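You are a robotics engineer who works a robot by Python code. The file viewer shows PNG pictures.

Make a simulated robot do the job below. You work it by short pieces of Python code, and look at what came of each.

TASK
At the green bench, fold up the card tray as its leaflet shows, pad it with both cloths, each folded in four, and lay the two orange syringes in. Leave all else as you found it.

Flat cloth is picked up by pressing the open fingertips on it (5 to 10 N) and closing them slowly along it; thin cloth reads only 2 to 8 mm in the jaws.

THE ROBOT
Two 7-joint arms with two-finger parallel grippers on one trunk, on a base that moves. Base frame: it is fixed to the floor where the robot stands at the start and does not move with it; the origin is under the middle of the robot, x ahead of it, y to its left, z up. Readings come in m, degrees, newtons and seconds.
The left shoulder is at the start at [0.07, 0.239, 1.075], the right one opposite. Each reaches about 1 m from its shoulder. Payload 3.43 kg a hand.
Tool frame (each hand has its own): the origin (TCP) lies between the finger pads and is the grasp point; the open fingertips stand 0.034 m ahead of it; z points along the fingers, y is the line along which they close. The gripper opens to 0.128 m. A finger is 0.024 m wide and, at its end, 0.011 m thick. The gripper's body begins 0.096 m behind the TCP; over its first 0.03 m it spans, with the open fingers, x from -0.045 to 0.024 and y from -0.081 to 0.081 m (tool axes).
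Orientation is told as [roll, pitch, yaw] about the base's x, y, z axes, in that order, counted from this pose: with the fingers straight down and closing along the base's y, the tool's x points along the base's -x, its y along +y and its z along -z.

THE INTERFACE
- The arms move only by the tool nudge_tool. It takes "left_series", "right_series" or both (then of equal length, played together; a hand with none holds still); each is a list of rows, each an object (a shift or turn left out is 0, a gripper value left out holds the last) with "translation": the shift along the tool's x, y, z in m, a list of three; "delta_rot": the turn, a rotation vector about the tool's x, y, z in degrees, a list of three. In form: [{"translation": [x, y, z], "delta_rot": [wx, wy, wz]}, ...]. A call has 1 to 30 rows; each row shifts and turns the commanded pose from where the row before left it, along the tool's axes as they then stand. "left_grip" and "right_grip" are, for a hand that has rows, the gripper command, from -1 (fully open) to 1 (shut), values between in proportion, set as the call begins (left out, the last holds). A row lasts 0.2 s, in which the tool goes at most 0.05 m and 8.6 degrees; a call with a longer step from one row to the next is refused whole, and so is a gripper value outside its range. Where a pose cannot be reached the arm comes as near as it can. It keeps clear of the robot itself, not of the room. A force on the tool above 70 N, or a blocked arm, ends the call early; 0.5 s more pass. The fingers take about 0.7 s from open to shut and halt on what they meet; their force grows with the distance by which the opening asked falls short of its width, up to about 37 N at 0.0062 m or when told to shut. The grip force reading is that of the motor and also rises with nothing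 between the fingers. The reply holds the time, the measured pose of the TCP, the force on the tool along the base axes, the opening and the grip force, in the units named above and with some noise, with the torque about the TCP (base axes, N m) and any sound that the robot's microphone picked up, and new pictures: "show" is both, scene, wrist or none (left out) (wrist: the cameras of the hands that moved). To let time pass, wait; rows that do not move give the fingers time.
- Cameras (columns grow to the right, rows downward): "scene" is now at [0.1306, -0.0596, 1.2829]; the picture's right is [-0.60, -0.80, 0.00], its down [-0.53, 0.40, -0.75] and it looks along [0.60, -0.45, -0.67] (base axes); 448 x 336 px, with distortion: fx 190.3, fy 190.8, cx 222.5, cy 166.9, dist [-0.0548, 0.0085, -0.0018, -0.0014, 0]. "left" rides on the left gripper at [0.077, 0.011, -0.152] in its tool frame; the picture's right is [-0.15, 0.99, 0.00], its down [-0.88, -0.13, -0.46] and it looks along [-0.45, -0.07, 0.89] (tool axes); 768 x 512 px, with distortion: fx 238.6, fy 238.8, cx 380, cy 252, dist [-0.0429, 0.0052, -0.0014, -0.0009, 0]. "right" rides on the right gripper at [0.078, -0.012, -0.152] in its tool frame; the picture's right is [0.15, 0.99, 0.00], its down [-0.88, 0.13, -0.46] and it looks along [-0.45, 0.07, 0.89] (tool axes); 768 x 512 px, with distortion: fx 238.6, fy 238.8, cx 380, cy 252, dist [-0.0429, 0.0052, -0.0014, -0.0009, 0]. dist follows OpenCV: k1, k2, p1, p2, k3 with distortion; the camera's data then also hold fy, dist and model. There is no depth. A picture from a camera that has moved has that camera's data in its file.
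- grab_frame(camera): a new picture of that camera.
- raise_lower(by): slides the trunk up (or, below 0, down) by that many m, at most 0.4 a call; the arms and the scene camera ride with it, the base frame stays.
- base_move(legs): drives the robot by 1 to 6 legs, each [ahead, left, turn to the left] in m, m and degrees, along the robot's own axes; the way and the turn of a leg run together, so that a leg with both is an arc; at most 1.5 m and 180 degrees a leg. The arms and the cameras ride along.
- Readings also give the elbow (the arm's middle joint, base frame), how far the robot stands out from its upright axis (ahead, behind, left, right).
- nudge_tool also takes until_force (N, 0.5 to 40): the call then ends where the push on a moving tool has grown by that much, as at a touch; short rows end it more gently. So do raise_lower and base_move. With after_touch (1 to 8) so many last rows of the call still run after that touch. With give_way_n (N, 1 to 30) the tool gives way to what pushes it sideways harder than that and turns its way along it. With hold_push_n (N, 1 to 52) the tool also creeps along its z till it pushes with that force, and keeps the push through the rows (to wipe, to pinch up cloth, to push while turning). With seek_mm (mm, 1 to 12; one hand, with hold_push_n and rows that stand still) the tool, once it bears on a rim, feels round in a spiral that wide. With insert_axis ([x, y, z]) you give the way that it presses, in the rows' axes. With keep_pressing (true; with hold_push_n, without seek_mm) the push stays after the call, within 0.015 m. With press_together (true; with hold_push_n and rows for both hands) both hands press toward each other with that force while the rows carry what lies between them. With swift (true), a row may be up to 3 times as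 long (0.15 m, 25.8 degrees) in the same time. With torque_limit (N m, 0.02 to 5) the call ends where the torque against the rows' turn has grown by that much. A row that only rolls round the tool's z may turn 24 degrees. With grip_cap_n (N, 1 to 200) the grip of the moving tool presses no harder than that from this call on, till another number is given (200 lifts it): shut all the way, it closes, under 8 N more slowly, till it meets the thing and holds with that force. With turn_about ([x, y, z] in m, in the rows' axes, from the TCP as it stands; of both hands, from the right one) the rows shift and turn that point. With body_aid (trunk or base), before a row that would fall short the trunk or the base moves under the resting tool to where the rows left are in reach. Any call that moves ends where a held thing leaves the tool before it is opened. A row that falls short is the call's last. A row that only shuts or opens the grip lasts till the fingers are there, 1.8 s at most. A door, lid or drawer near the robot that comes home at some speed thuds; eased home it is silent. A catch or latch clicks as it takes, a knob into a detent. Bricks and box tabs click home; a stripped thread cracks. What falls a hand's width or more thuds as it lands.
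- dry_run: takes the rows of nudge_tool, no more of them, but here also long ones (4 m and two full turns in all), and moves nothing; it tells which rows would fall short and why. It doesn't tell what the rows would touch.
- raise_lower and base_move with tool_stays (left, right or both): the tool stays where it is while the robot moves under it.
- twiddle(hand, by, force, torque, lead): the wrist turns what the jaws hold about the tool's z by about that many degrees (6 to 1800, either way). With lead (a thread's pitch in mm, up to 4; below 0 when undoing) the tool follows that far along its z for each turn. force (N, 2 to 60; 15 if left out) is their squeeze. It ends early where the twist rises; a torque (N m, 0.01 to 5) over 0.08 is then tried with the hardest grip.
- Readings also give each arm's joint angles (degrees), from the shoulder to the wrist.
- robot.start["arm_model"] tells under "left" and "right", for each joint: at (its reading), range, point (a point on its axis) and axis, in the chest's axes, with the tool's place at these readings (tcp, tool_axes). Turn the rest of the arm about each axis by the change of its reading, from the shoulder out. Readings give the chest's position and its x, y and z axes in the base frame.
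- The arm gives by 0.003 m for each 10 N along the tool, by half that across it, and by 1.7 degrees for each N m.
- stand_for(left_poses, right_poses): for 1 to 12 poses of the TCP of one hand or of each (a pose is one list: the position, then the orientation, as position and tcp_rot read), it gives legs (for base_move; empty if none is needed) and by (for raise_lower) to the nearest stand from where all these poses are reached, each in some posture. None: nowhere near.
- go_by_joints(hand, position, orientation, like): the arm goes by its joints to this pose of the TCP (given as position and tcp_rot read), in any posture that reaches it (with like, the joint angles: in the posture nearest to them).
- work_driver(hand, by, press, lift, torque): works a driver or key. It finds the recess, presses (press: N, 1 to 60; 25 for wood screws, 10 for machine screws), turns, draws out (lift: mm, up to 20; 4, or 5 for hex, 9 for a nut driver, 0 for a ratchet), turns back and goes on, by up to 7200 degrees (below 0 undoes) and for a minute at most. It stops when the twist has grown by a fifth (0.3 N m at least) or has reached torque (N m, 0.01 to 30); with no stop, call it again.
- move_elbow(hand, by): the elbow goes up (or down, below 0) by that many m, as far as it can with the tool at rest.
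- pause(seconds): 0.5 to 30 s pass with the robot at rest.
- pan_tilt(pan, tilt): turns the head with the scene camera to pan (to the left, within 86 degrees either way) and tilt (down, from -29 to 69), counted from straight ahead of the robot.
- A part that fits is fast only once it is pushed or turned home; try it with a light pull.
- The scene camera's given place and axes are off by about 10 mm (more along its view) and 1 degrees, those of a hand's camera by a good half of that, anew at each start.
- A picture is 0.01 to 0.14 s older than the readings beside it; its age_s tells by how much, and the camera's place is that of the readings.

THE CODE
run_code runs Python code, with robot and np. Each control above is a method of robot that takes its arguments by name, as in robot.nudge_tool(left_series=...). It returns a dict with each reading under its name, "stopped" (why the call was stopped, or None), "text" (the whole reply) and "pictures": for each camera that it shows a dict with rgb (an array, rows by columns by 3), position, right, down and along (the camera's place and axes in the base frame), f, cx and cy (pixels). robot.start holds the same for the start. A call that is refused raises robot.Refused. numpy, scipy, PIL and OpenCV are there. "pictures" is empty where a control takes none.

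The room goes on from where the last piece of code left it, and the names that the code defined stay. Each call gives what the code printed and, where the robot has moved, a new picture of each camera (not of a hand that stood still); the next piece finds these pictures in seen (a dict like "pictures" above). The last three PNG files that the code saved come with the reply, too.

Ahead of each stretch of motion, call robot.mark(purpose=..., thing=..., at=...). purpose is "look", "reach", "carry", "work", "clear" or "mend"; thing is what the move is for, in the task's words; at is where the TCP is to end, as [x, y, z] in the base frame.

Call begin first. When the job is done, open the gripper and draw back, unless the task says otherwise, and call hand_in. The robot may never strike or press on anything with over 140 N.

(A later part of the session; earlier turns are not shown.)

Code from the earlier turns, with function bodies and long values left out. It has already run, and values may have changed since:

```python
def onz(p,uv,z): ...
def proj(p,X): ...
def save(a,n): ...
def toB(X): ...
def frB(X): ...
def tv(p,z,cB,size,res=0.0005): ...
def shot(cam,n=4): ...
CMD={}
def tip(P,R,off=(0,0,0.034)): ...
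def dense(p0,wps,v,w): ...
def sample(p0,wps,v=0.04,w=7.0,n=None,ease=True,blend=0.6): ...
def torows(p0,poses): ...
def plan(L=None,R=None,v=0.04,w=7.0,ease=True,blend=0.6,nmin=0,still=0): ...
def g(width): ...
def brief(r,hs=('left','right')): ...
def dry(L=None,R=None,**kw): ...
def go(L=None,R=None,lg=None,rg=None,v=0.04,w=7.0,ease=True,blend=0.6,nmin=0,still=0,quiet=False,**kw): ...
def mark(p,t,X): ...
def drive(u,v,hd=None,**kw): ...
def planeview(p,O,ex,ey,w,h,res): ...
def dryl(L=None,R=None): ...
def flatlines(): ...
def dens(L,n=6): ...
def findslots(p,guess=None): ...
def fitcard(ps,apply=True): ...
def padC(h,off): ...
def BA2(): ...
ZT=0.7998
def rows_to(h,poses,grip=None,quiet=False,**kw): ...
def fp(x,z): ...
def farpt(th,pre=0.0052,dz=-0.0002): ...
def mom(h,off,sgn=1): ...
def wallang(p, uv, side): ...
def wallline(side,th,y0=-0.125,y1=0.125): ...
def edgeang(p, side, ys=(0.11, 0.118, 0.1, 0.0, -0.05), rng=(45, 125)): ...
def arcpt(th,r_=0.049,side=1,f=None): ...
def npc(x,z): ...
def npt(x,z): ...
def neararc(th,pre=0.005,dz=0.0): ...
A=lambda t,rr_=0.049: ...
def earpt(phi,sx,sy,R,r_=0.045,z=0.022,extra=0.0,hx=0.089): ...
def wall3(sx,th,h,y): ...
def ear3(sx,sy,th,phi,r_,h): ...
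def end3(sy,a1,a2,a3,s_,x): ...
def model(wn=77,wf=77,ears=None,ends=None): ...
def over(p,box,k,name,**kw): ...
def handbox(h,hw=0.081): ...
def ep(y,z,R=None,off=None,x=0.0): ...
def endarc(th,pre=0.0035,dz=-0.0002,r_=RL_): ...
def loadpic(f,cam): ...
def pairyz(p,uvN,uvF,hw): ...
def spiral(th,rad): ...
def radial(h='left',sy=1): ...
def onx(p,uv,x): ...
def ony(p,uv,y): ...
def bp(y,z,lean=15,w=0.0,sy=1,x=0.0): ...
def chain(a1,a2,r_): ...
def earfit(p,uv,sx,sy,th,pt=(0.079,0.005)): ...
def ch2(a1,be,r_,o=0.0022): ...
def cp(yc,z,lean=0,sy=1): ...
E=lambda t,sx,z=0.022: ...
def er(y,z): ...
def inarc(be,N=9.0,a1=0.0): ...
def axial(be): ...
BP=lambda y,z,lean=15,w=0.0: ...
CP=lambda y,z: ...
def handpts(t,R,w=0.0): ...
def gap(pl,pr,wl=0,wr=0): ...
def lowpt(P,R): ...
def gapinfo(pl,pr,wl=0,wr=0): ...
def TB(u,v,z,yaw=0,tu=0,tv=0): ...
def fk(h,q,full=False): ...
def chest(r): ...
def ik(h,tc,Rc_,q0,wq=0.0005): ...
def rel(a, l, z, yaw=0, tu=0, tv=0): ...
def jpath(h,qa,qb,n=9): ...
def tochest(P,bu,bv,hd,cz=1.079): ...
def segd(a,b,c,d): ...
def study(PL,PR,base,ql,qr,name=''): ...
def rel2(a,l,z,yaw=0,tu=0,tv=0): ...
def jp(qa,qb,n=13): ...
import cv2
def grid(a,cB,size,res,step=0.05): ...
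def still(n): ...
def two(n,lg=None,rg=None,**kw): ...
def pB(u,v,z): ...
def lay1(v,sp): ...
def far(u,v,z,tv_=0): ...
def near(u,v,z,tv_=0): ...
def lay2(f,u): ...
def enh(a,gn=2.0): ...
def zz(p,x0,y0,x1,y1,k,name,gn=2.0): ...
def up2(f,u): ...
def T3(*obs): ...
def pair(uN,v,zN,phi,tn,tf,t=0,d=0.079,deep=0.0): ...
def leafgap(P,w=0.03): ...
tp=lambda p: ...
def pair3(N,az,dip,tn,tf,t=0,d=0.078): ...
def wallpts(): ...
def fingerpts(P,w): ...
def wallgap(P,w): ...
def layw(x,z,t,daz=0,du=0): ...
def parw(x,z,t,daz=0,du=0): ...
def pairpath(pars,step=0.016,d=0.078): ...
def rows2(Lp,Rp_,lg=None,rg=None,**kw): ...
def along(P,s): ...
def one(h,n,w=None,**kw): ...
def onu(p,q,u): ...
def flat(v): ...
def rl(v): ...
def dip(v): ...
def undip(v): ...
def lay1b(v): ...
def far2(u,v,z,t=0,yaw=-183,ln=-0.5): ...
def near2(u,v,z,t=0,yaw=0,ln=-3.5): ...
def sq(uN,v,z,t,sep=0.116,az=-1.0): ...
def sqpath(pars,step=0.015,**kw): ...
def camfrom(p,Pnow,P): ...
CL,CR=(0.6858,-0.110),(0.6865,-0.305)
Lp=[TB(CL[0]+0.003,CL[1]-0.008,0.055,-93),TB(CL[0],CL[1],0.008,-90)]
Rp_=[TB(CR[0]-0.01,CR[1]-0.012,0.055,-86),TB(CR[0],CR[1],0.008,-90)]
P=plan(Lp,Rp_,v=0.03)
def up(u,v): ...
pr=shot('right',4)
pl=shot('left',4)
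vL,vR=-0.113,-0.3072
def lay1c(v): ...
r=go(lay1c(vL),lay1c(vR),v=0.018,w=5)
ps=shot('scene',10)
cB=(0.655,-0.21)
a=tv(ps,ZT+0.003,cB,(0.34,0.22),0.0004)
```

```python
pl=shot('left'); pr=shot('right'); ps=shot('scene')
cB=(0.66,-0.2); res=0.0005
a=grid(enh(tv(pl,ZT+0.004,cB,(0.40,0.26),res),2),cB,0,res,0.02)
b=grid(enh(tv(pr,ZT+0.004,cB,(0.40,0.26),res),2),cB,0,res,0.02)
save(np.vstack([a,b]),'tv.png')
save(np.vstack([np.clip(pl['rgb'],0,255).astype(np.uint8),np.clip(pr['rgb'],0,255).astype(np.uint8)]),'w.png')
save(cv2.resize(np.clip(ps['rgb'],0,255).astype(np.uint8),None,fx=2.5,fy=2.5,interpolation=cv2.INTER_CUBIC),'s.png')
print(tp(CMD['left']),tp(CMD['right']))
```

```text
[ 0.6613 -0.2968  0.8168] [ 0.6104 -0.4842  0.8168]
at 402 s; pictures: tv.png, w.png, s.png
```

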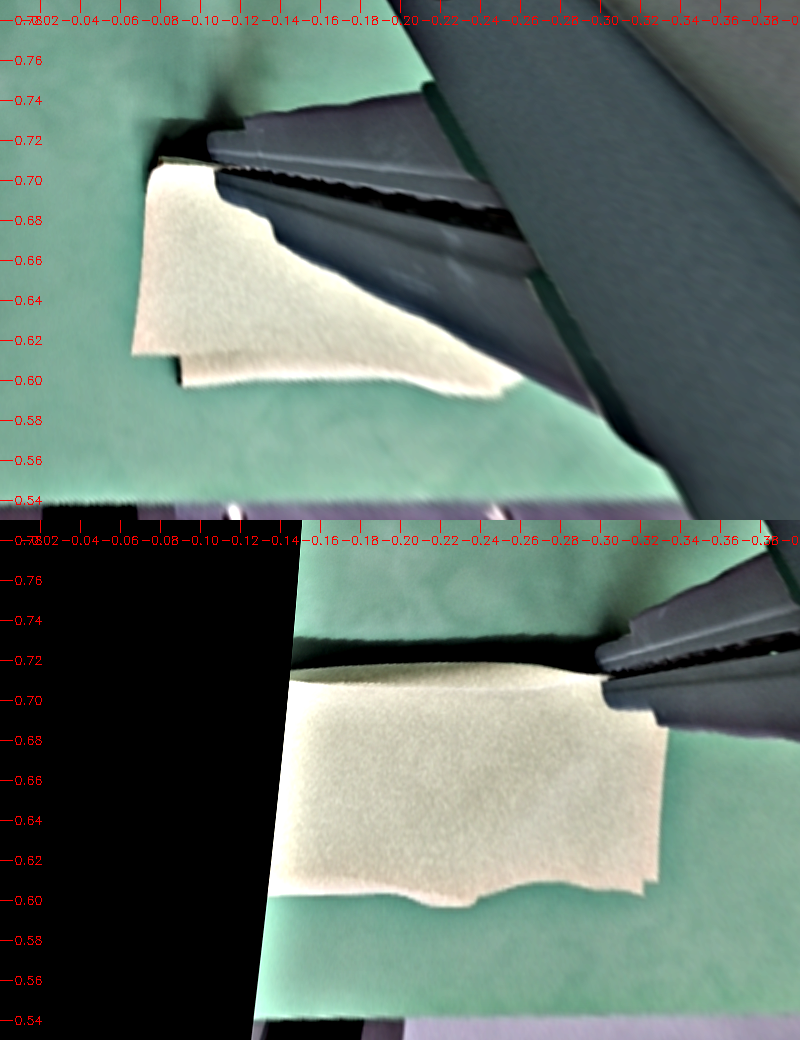

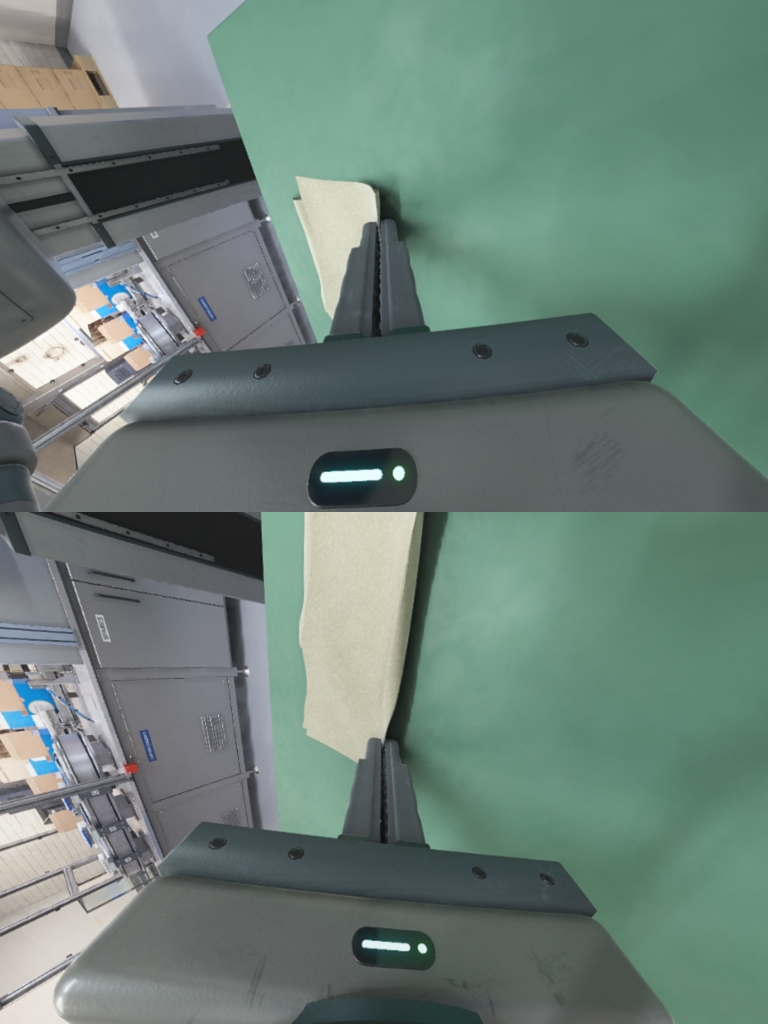

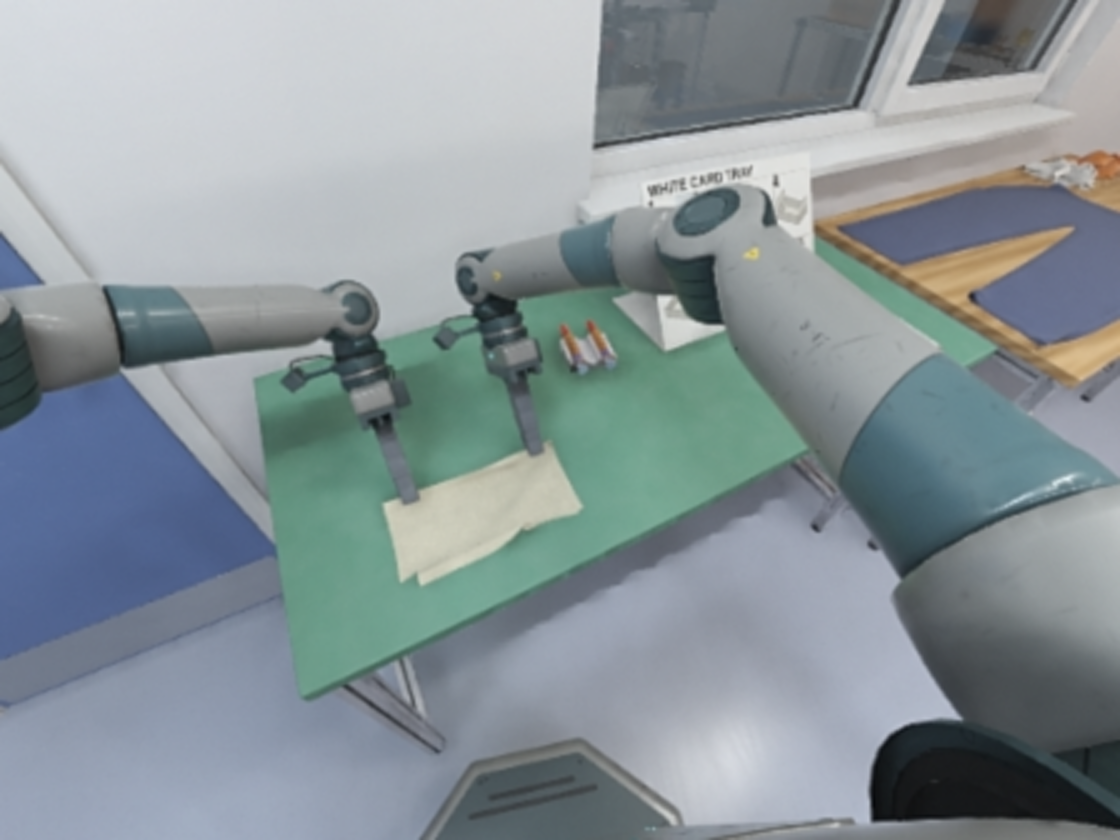

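```python
zz(pr,280,0,440,260,4,'a.png',2.5)
zz(ps,140,165,245,245,9,'b.png',2.0)
zz(pl,280,160,400,330,5,'c.png',2.5)
```

```text
at 402 s; pictures: a.png, b.png, c.png
```

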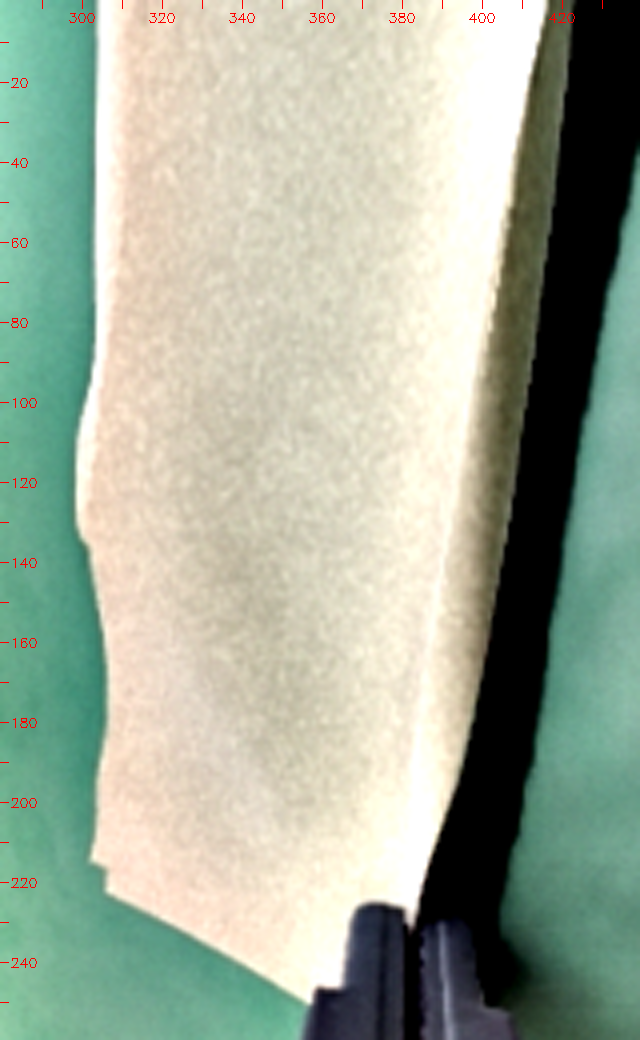

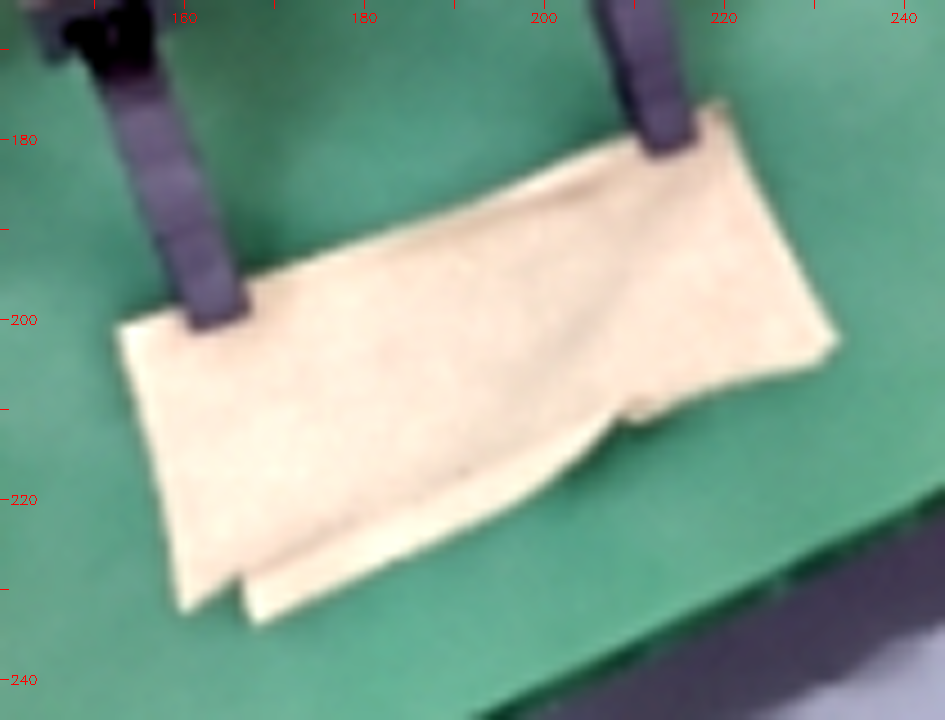

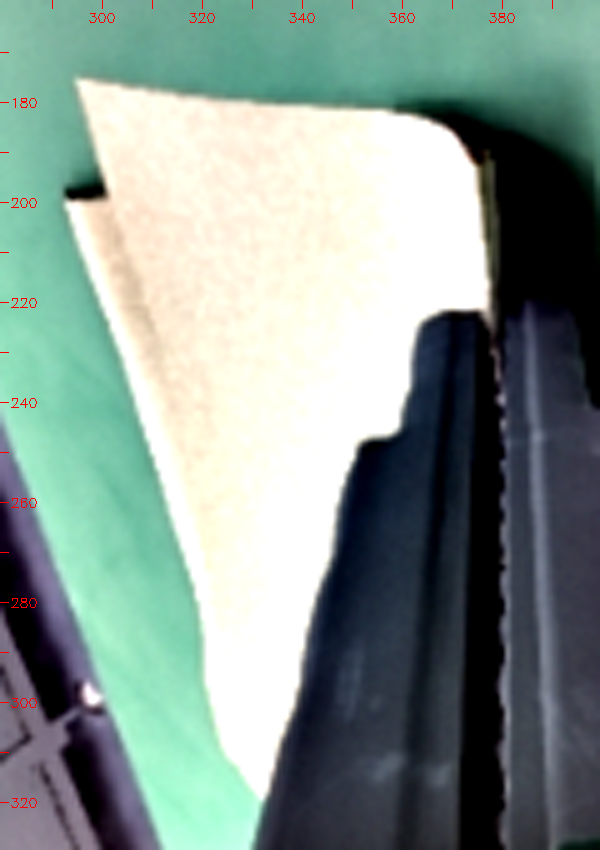

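```python
def unlay(v): return [TB(0.685,v,0.05,-90,27),TB(0.635,v,0.105,-90,13),TB(0.585,v,0.15,-90,0)]
mark('mend','cream cloth',unlay(vL)[-1])
r=go(unlay(vL),unlay(vR),v=0.03)
pl=shot('left'); pr=shot('right'); ps=shot('scene')
save(np.vstack([np.clip(pl['rgb'],0,255).astype(np.uint8),np.clip(pr['rgb'],0,255).astype(np.uint8)]),'w.png')
zz(ps,120,130,260,250,7,'b.png',1.5)
```

```text
left tipB [ 0.5853 -0.1129  0.9463] tipC [-79.3 824.6 146.5] rpyB [ -0.1   0.  -89.8] F [ 0.6 -0.4  0.2] w 0.0018 22.4 err [ 0.4  0.1 -3.5] q [ 115   22 -116  132   98  -63   29]
right tipB [ 0.5846 -0.3084  0.9463] tipC [-77.  629.1 146.5] rpyB [  0.    0.2 -89.8] F [ 0.5  0.8 -0.6] w 0.0021 22.2 err [-0.4 -1.3 -3.5] q [ 119   28 -123  127  -79   60  -17]
time_s: 404.8 | left joints allow a turn about the tool's z of: [200.0, -160.0] | right joints allow a turn about the tool's z of: [200.0, -150.0] | stopped: None
at 406 s; pictures: scene, right, left, w.png, b.png
```

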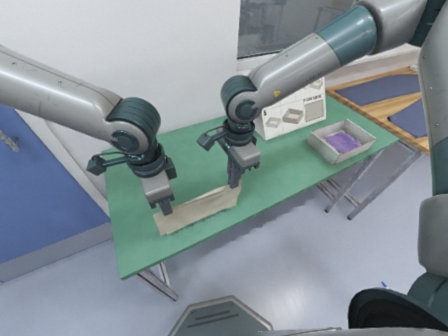

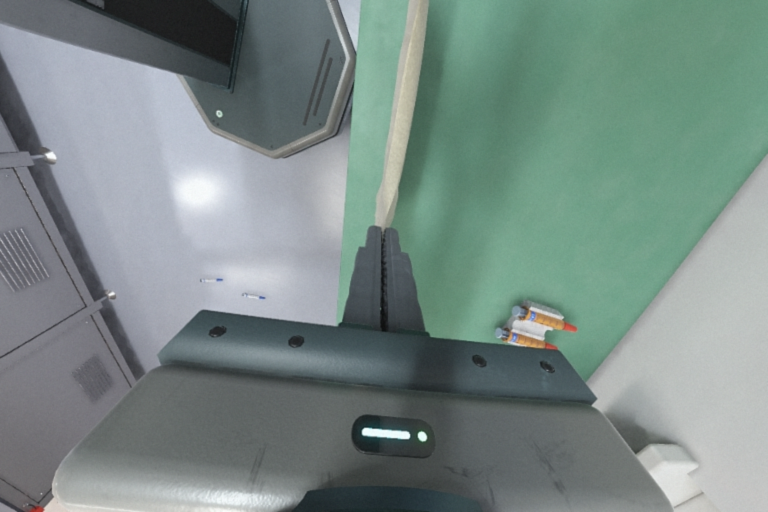

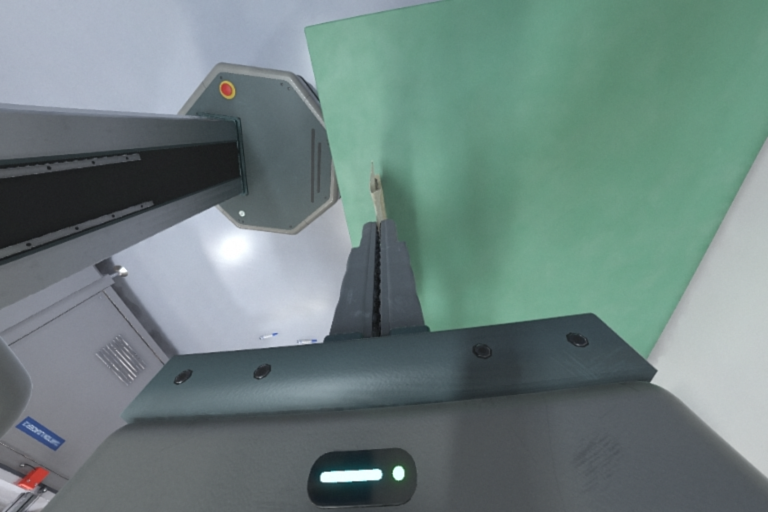

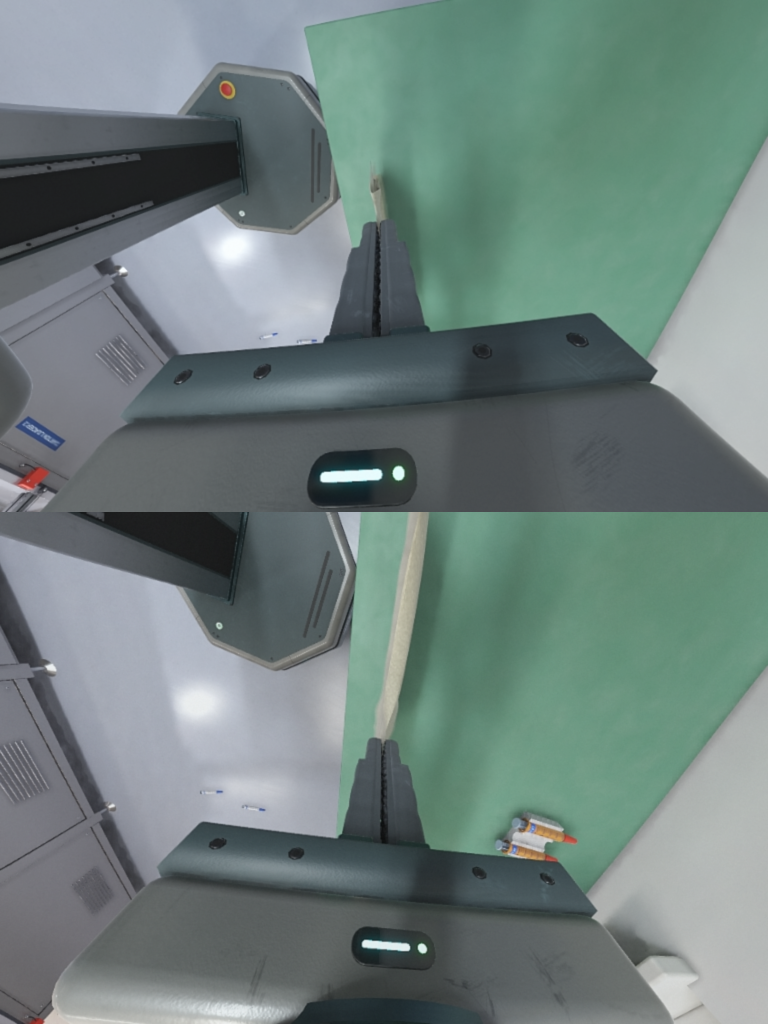

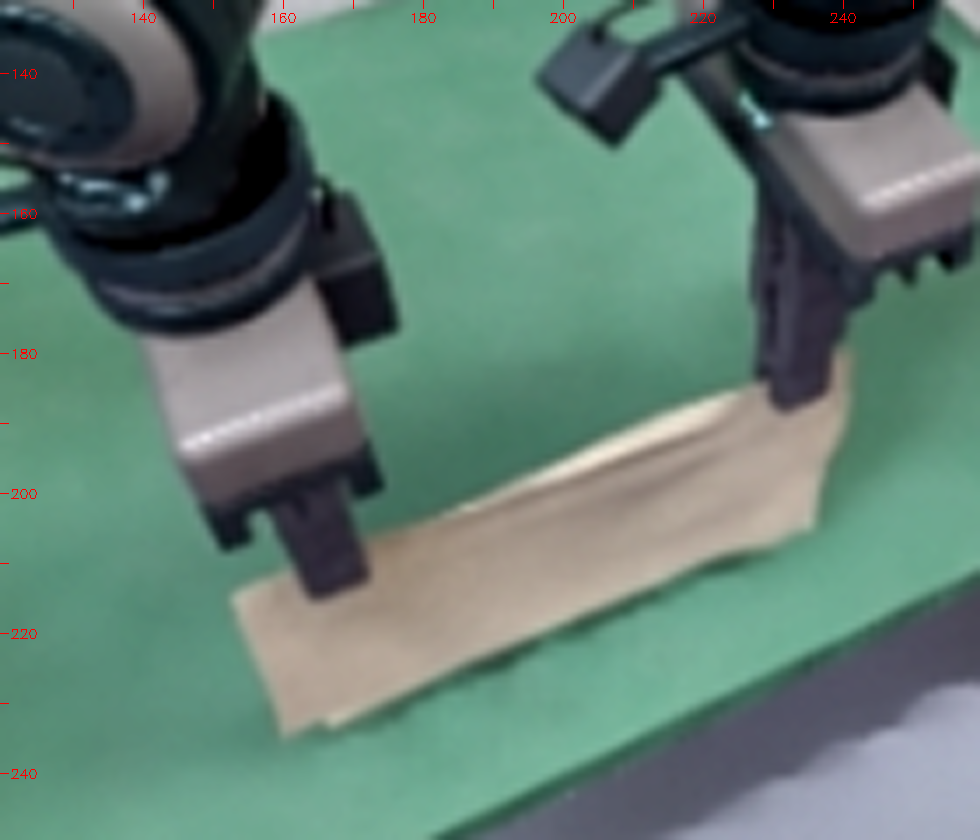

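```python
ps=shot('scene',12)
def frontview(p,u,v0,v1,z0,z1,res=0.0004):
    vs=np.arange(v0,v1,-res); zs=np.arange(z1,z0,-res)
    V,Z=np.meshgrid(vs,zs)
    o=frB([0,0,0]); eu=frB([1,0,0])-o; ev=frB([0,1,0])-o
    X=o+u*eu+V[...,None]*ev+(ZT+Z)[...,None]*np.array([0,0,1.])
    uv=np.array(proj(p,X.reshape(-1,3))).reshape(V.shape+(2,)).astype(np.float32)
    a=cv2.remap(np.asarray(p['rgb'],np.float32),uv[...,0],uv[...,1],cv2.INTER_CUBIC)
    a=np.ascontiguousarray(enh(a,2.5).astype(np.uint8))
    for k in np.arange(np.ceil(v1/0.02),v0/0.02):
        x=int((v0-k*0.02)/res); cv2.line(a,(x,0),(x,10),(255,0,0),1); cv2.putText(a,'%.2f'%(k*0.02),(x-20,22),0,0.4,(255,0,0),1)
    for k in np.arange(np.ceil(z0/0.02),z1/0.02):
        y=int((z1-k*0.02)/res); cv2.line(a,(0,y),(10,y),(255,0,0),1); cv2.putText(a,'%.2f'%(k*0.02),(12,y+4),0,0.4,(255,0,0),1)
    return a
try:
    save(frontview(ps,0.585,-0.03,-0.38,-0.02,0.19),'f.png')
except Exception as e: print(e)
zz(pr,350,0,450,240,5,'a.png',2.0)
zz(pl,350,150,410,230,10,'c.png',2.0)
```

```text
at 407 s; pictures: f.png, a.png, c.png
```

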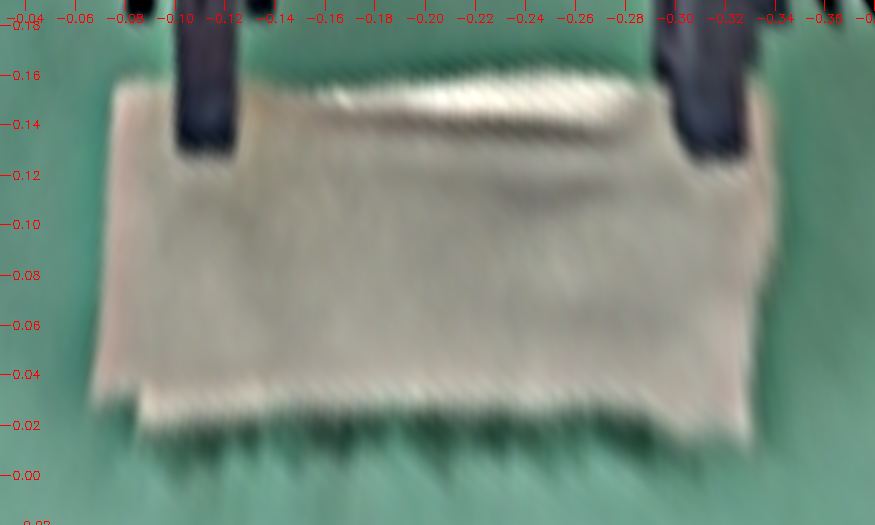

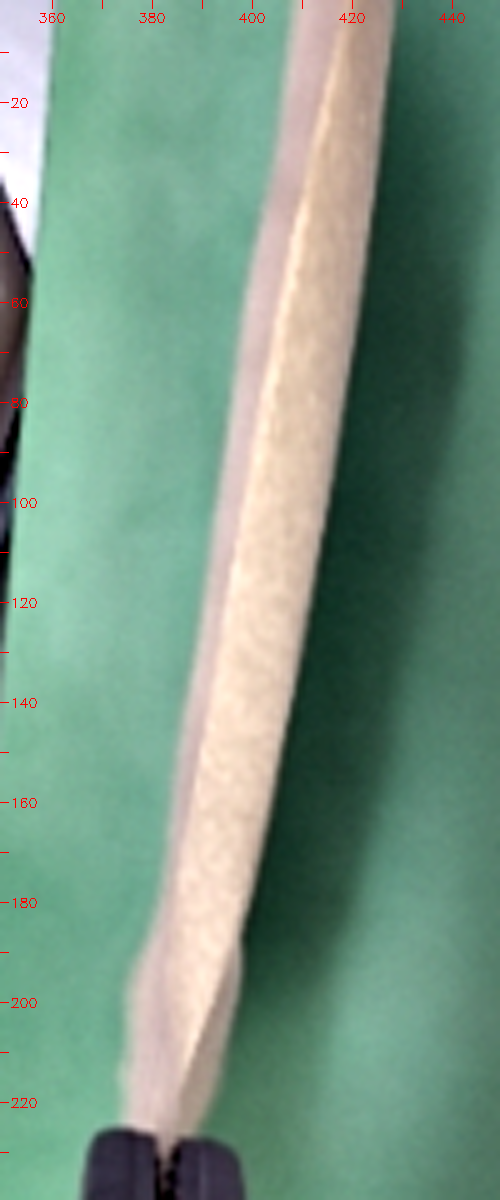

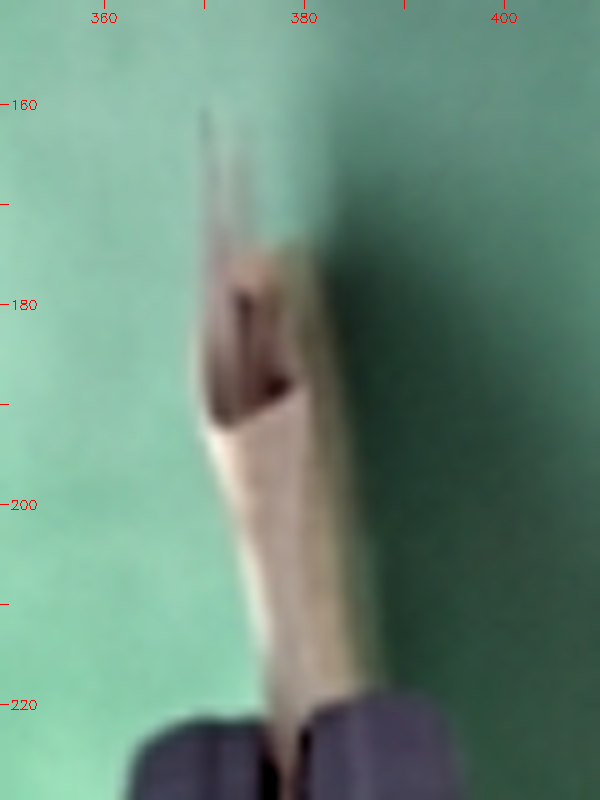

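```python
A=lambda v:[TB(0.583,v,0.14,-90,18)]
mark('work','cream cloth',TB(0.716,vL,0.017,-90,34))
r=go(A(vL),A(vR),v=0.03,w=5)
pl=shot('left'); pr=shot('right'); ps=shot('scene',8)
zz(pr,330,0,460,260,4,'a.png',2.5)
zz(pl,320,140,420,260,8,'c.png',2.0)
save(frontview(pr,0.58,-0.03,-0.38,-0.02,0.19),'f.png')
```

```text
left tipB [ 0.5828 -0.1127  0.9361] tipC [-81.8 824.7 136.3] rpyB [-17.6   0.1 -89.9] F [ 0.2  1.4 -0.1] w 0.0018 22.4 err [-0.4  0.3 -3.6] q [ 108   27 -113  121  114  -66    9]
right tipB [ 0.5831 -0.3078  0.9367] tipC [-78.5 629.6 136.9] rpyB [-17.9   0.  -90. ] F [ 0.7  0.3 -0.4] w 0.0021 22.8 err [ 0.1 -0.6 -3. ] q [ 112   24 -121  112  -61   72  -33]
time_s: 408.4 | left joints allow a turn about the tool's z of: [190.0, -190.0] | right joints allow a turn about the tool's z of: [220.0, -150.0] | stopped: None
at 409 s; pictures: scene, right, left, a.png, c.png, f.png
```

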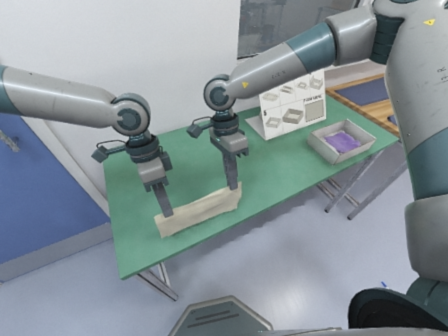

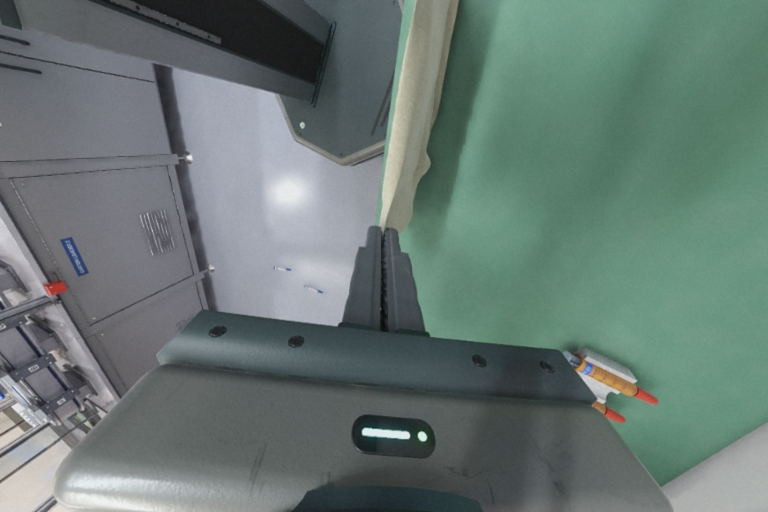

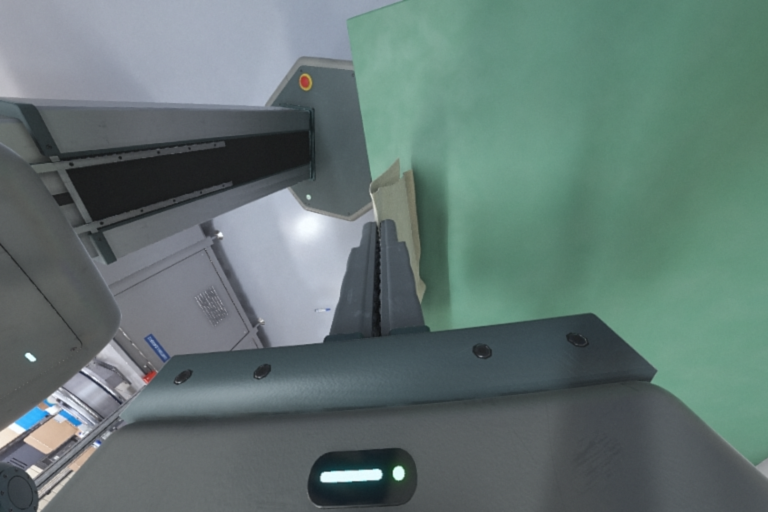

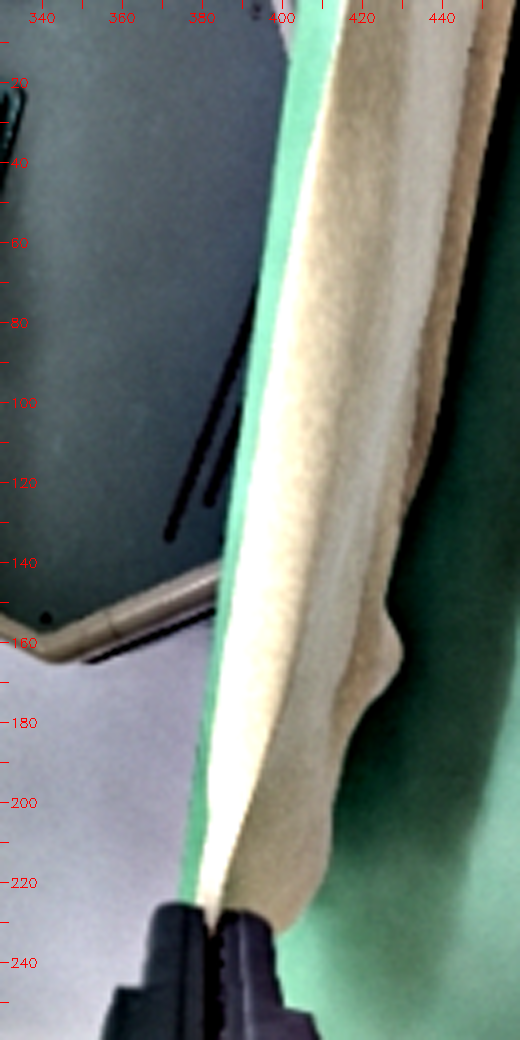

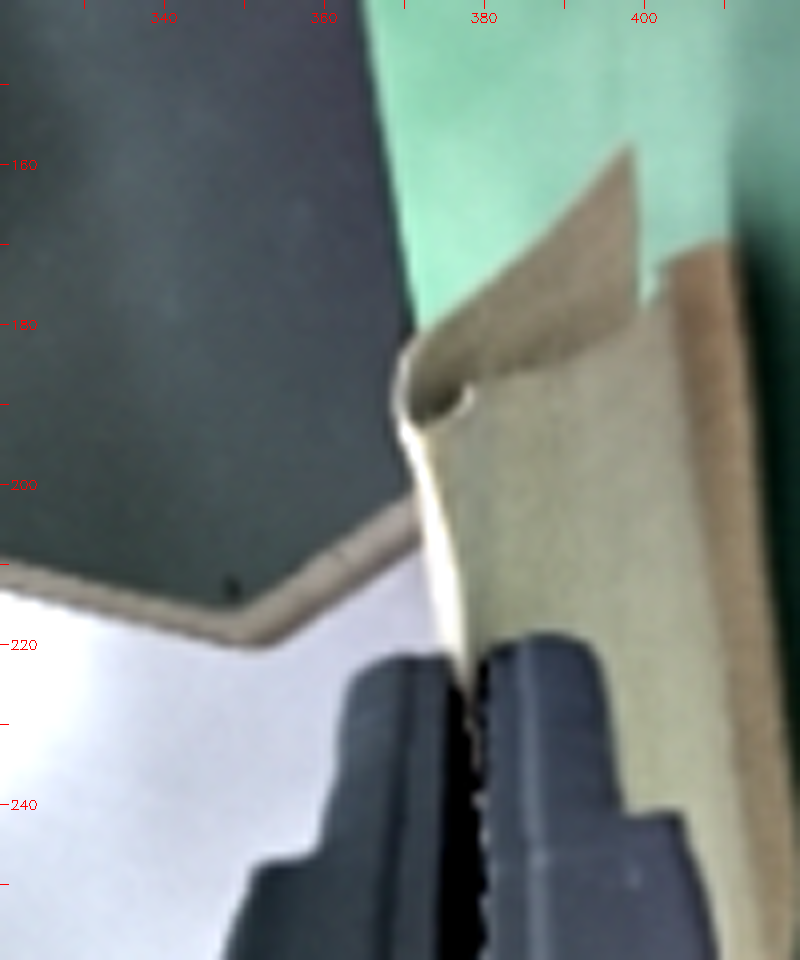

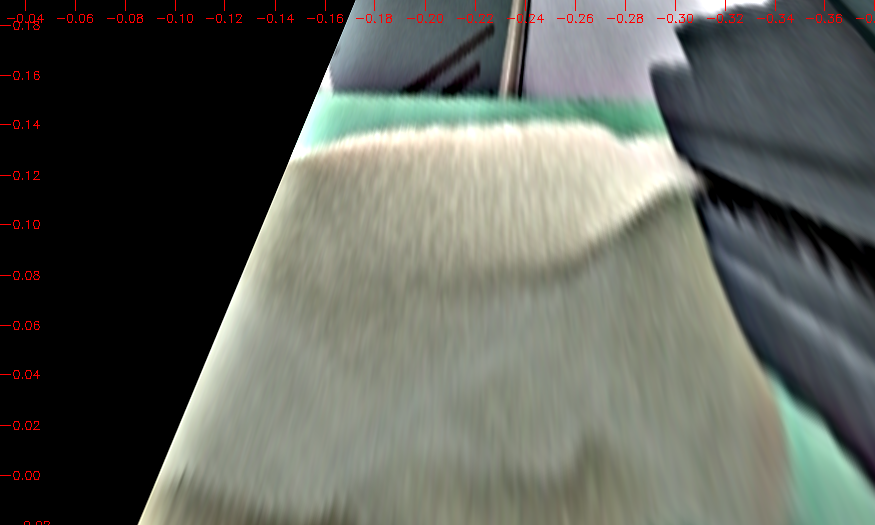

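```python
vL,vR=-0.117,-0.3035
A=lambda v:[TB(0.586,v,0.14,-90,18)]
r=go(A(vL),A(vR),v=0.004,w=5)
pl=shot('left'); pr=shot('right'); ps=shot('scene',8)
zz(pr,330,0,460,260,4,'a.png',2.5)
zz(pl,320,140,450,320,6,'c.png',2.0)
save(frontview(ps,0.585,-0.03,-0.38,-0.02,0.19),'f.png')
```

```text
left tipB [ 0.5856 -0.1159  0.9364] tipC [-79.  821.5 136.6] rpyB [-17.6   0.2 -89.9] F [ 0.7  2.1 -0.5] w 0.0018 22.5 err [-0.6  1.  -3.3] q [ 108   27 -113  121  115  -66    8]
right tipB [ 0.5858 -0.3052  0.936 ] tipC [-75.8 632.2 136.2] rpyB [-17.9   0.  -90. ] F [ 0.8 -0.7 -0.6] w 0.0021 22.6 err [-0.2 -1.7 -3.7] q [ 112   23 -121  111  -61   72  -33]
time_s: 409.9 | left joints allow a turn about the tool's z of: [190.0, -190.0] | right joints allow a turn about the tool's z of: [220.0, -150.0] | stopped: None
at 410 s; pictures: scene, right, left, a.png, c.png, f.png
```

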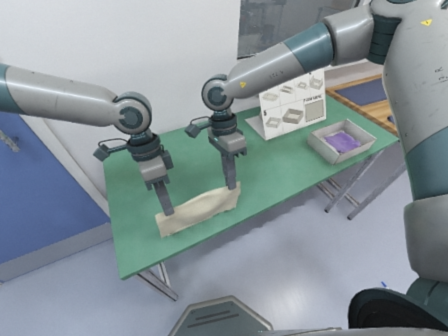

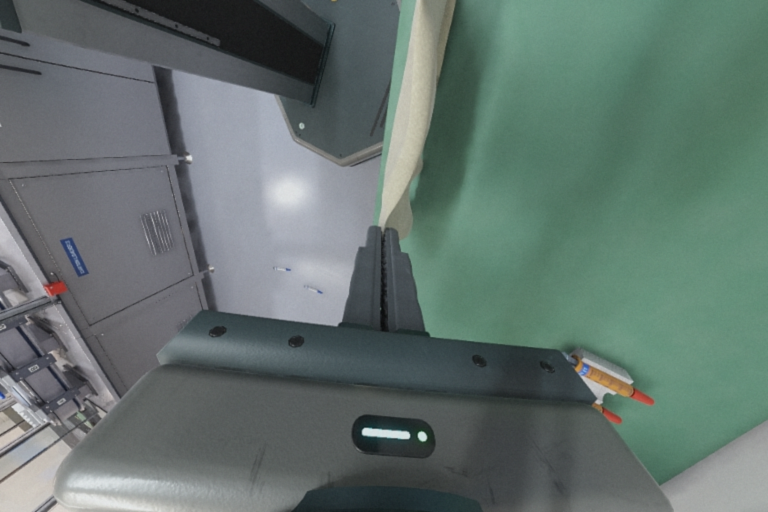

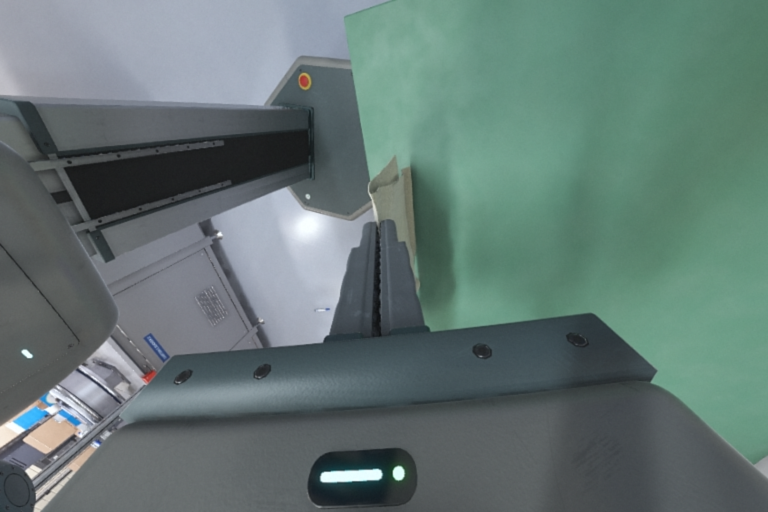

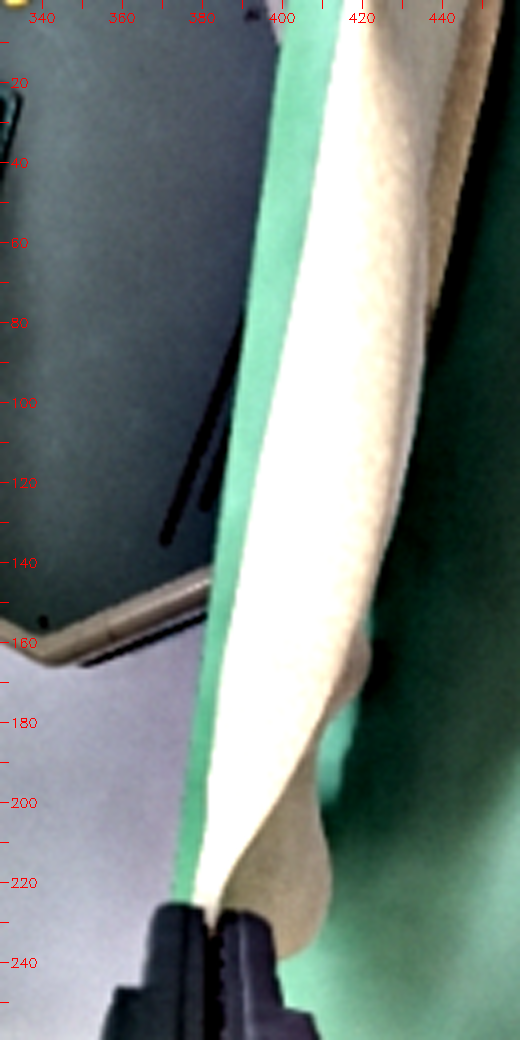

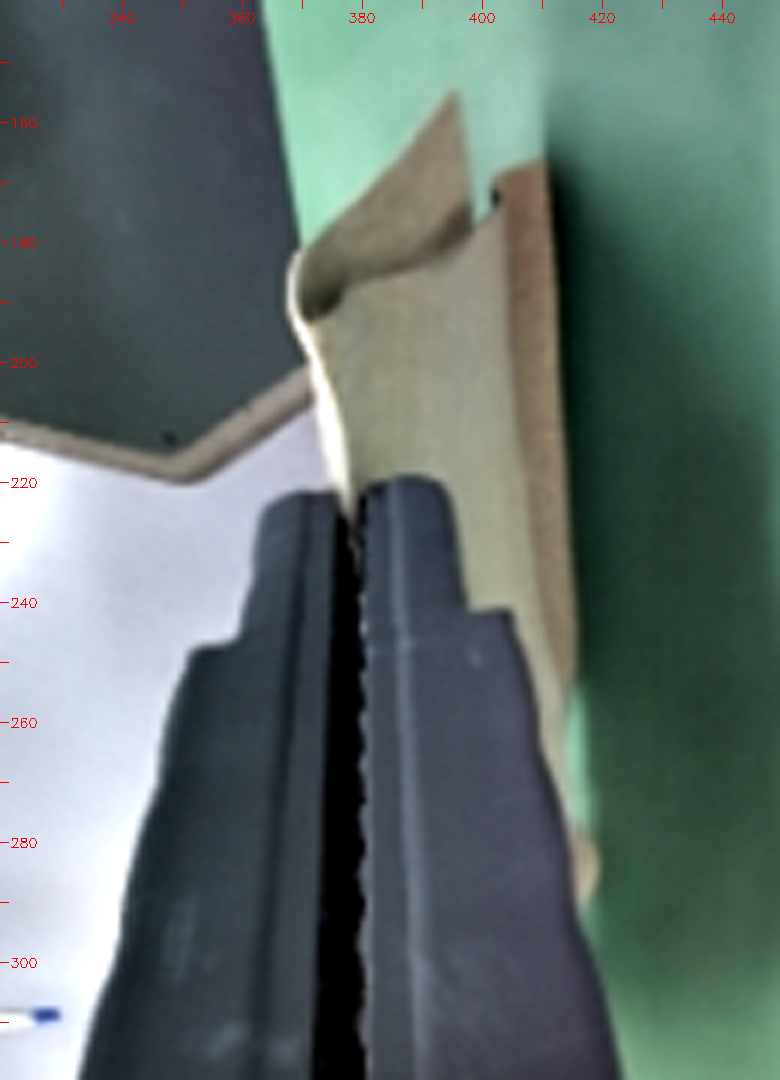

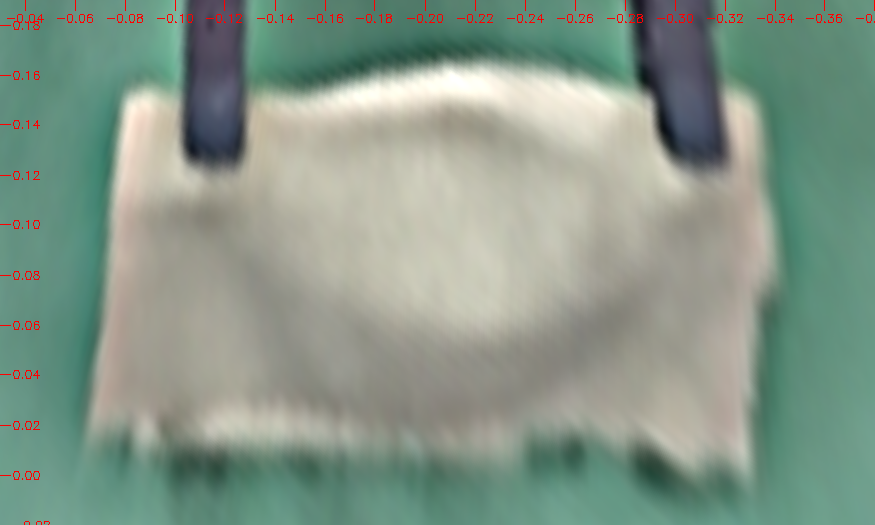

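```python
def lay1d(v0,v1): return [TB(0.628,v0,0.118,-90,20),TB(0.682,v0,0.08,-90,25),TB(0.722,(v0+v1)/2,0.042,-90,31),TB(0.748,v1,0.018,-90,34)]
Lw=lay1d(-0.1165,-0.115); Rw=lay1d(-0.304,-0.3055)
mark('work','cream cloth',Lw[-1])
r=go(Lw,Rw,v=0.018,w=5)
vL,vR=-0.115,-0.3055
pl=shot('left'); pr=shot('right'); ps=shot('scene',8)
cB=(0.69,-0.2); res=0.0005
a=grid(enh(tv(pl,ZT+0.004,cB,(0.40,0.22),res),2),cB,0,res,0.02)
b=grid(enh(tv(pr,ZT+0.004,cB,(0.40,0.22),res),2),cB,0,res,0.02)
c=grid(enh(tv(ps,ZT+0.004,cB,(0.40,0.22),res),2),cB,0,res,0.02)
save(np.vstack([a,b,c]),'tv.png')
```

```text
left tipB [ 0.7487 -0.1136  0.8149] tipC [ 84.1 826.3  15.1] rpyB [-33.6  -0.2 -90. ] F [ 0.4  2.7 -1.4] w 0.0018 22.9 err [ 0.5  1.5 -2.8] q [  87   22 -112   71  125  -84  -33]
right tipB [ 0.7491 -0.3055  0.8139] tipC [ 87.4 634.5  14.1] rpyB [-33.8   0.2 -90. ] F [ 1.3 -0.3 -0.3] w 0.0021 22.3 err [ 1.  -0.1 -3.8] q [  87   -1 -122   42  -55   98  -69]
time_s: 413.9 | left joints allow a turn about the tool's z of: [140.0, -220.0] | right joints allow a turn about the tool's z of: [250.0, -100.0] | stopped: None
at 414 s; pictures: scene, right, left, tv.png
```

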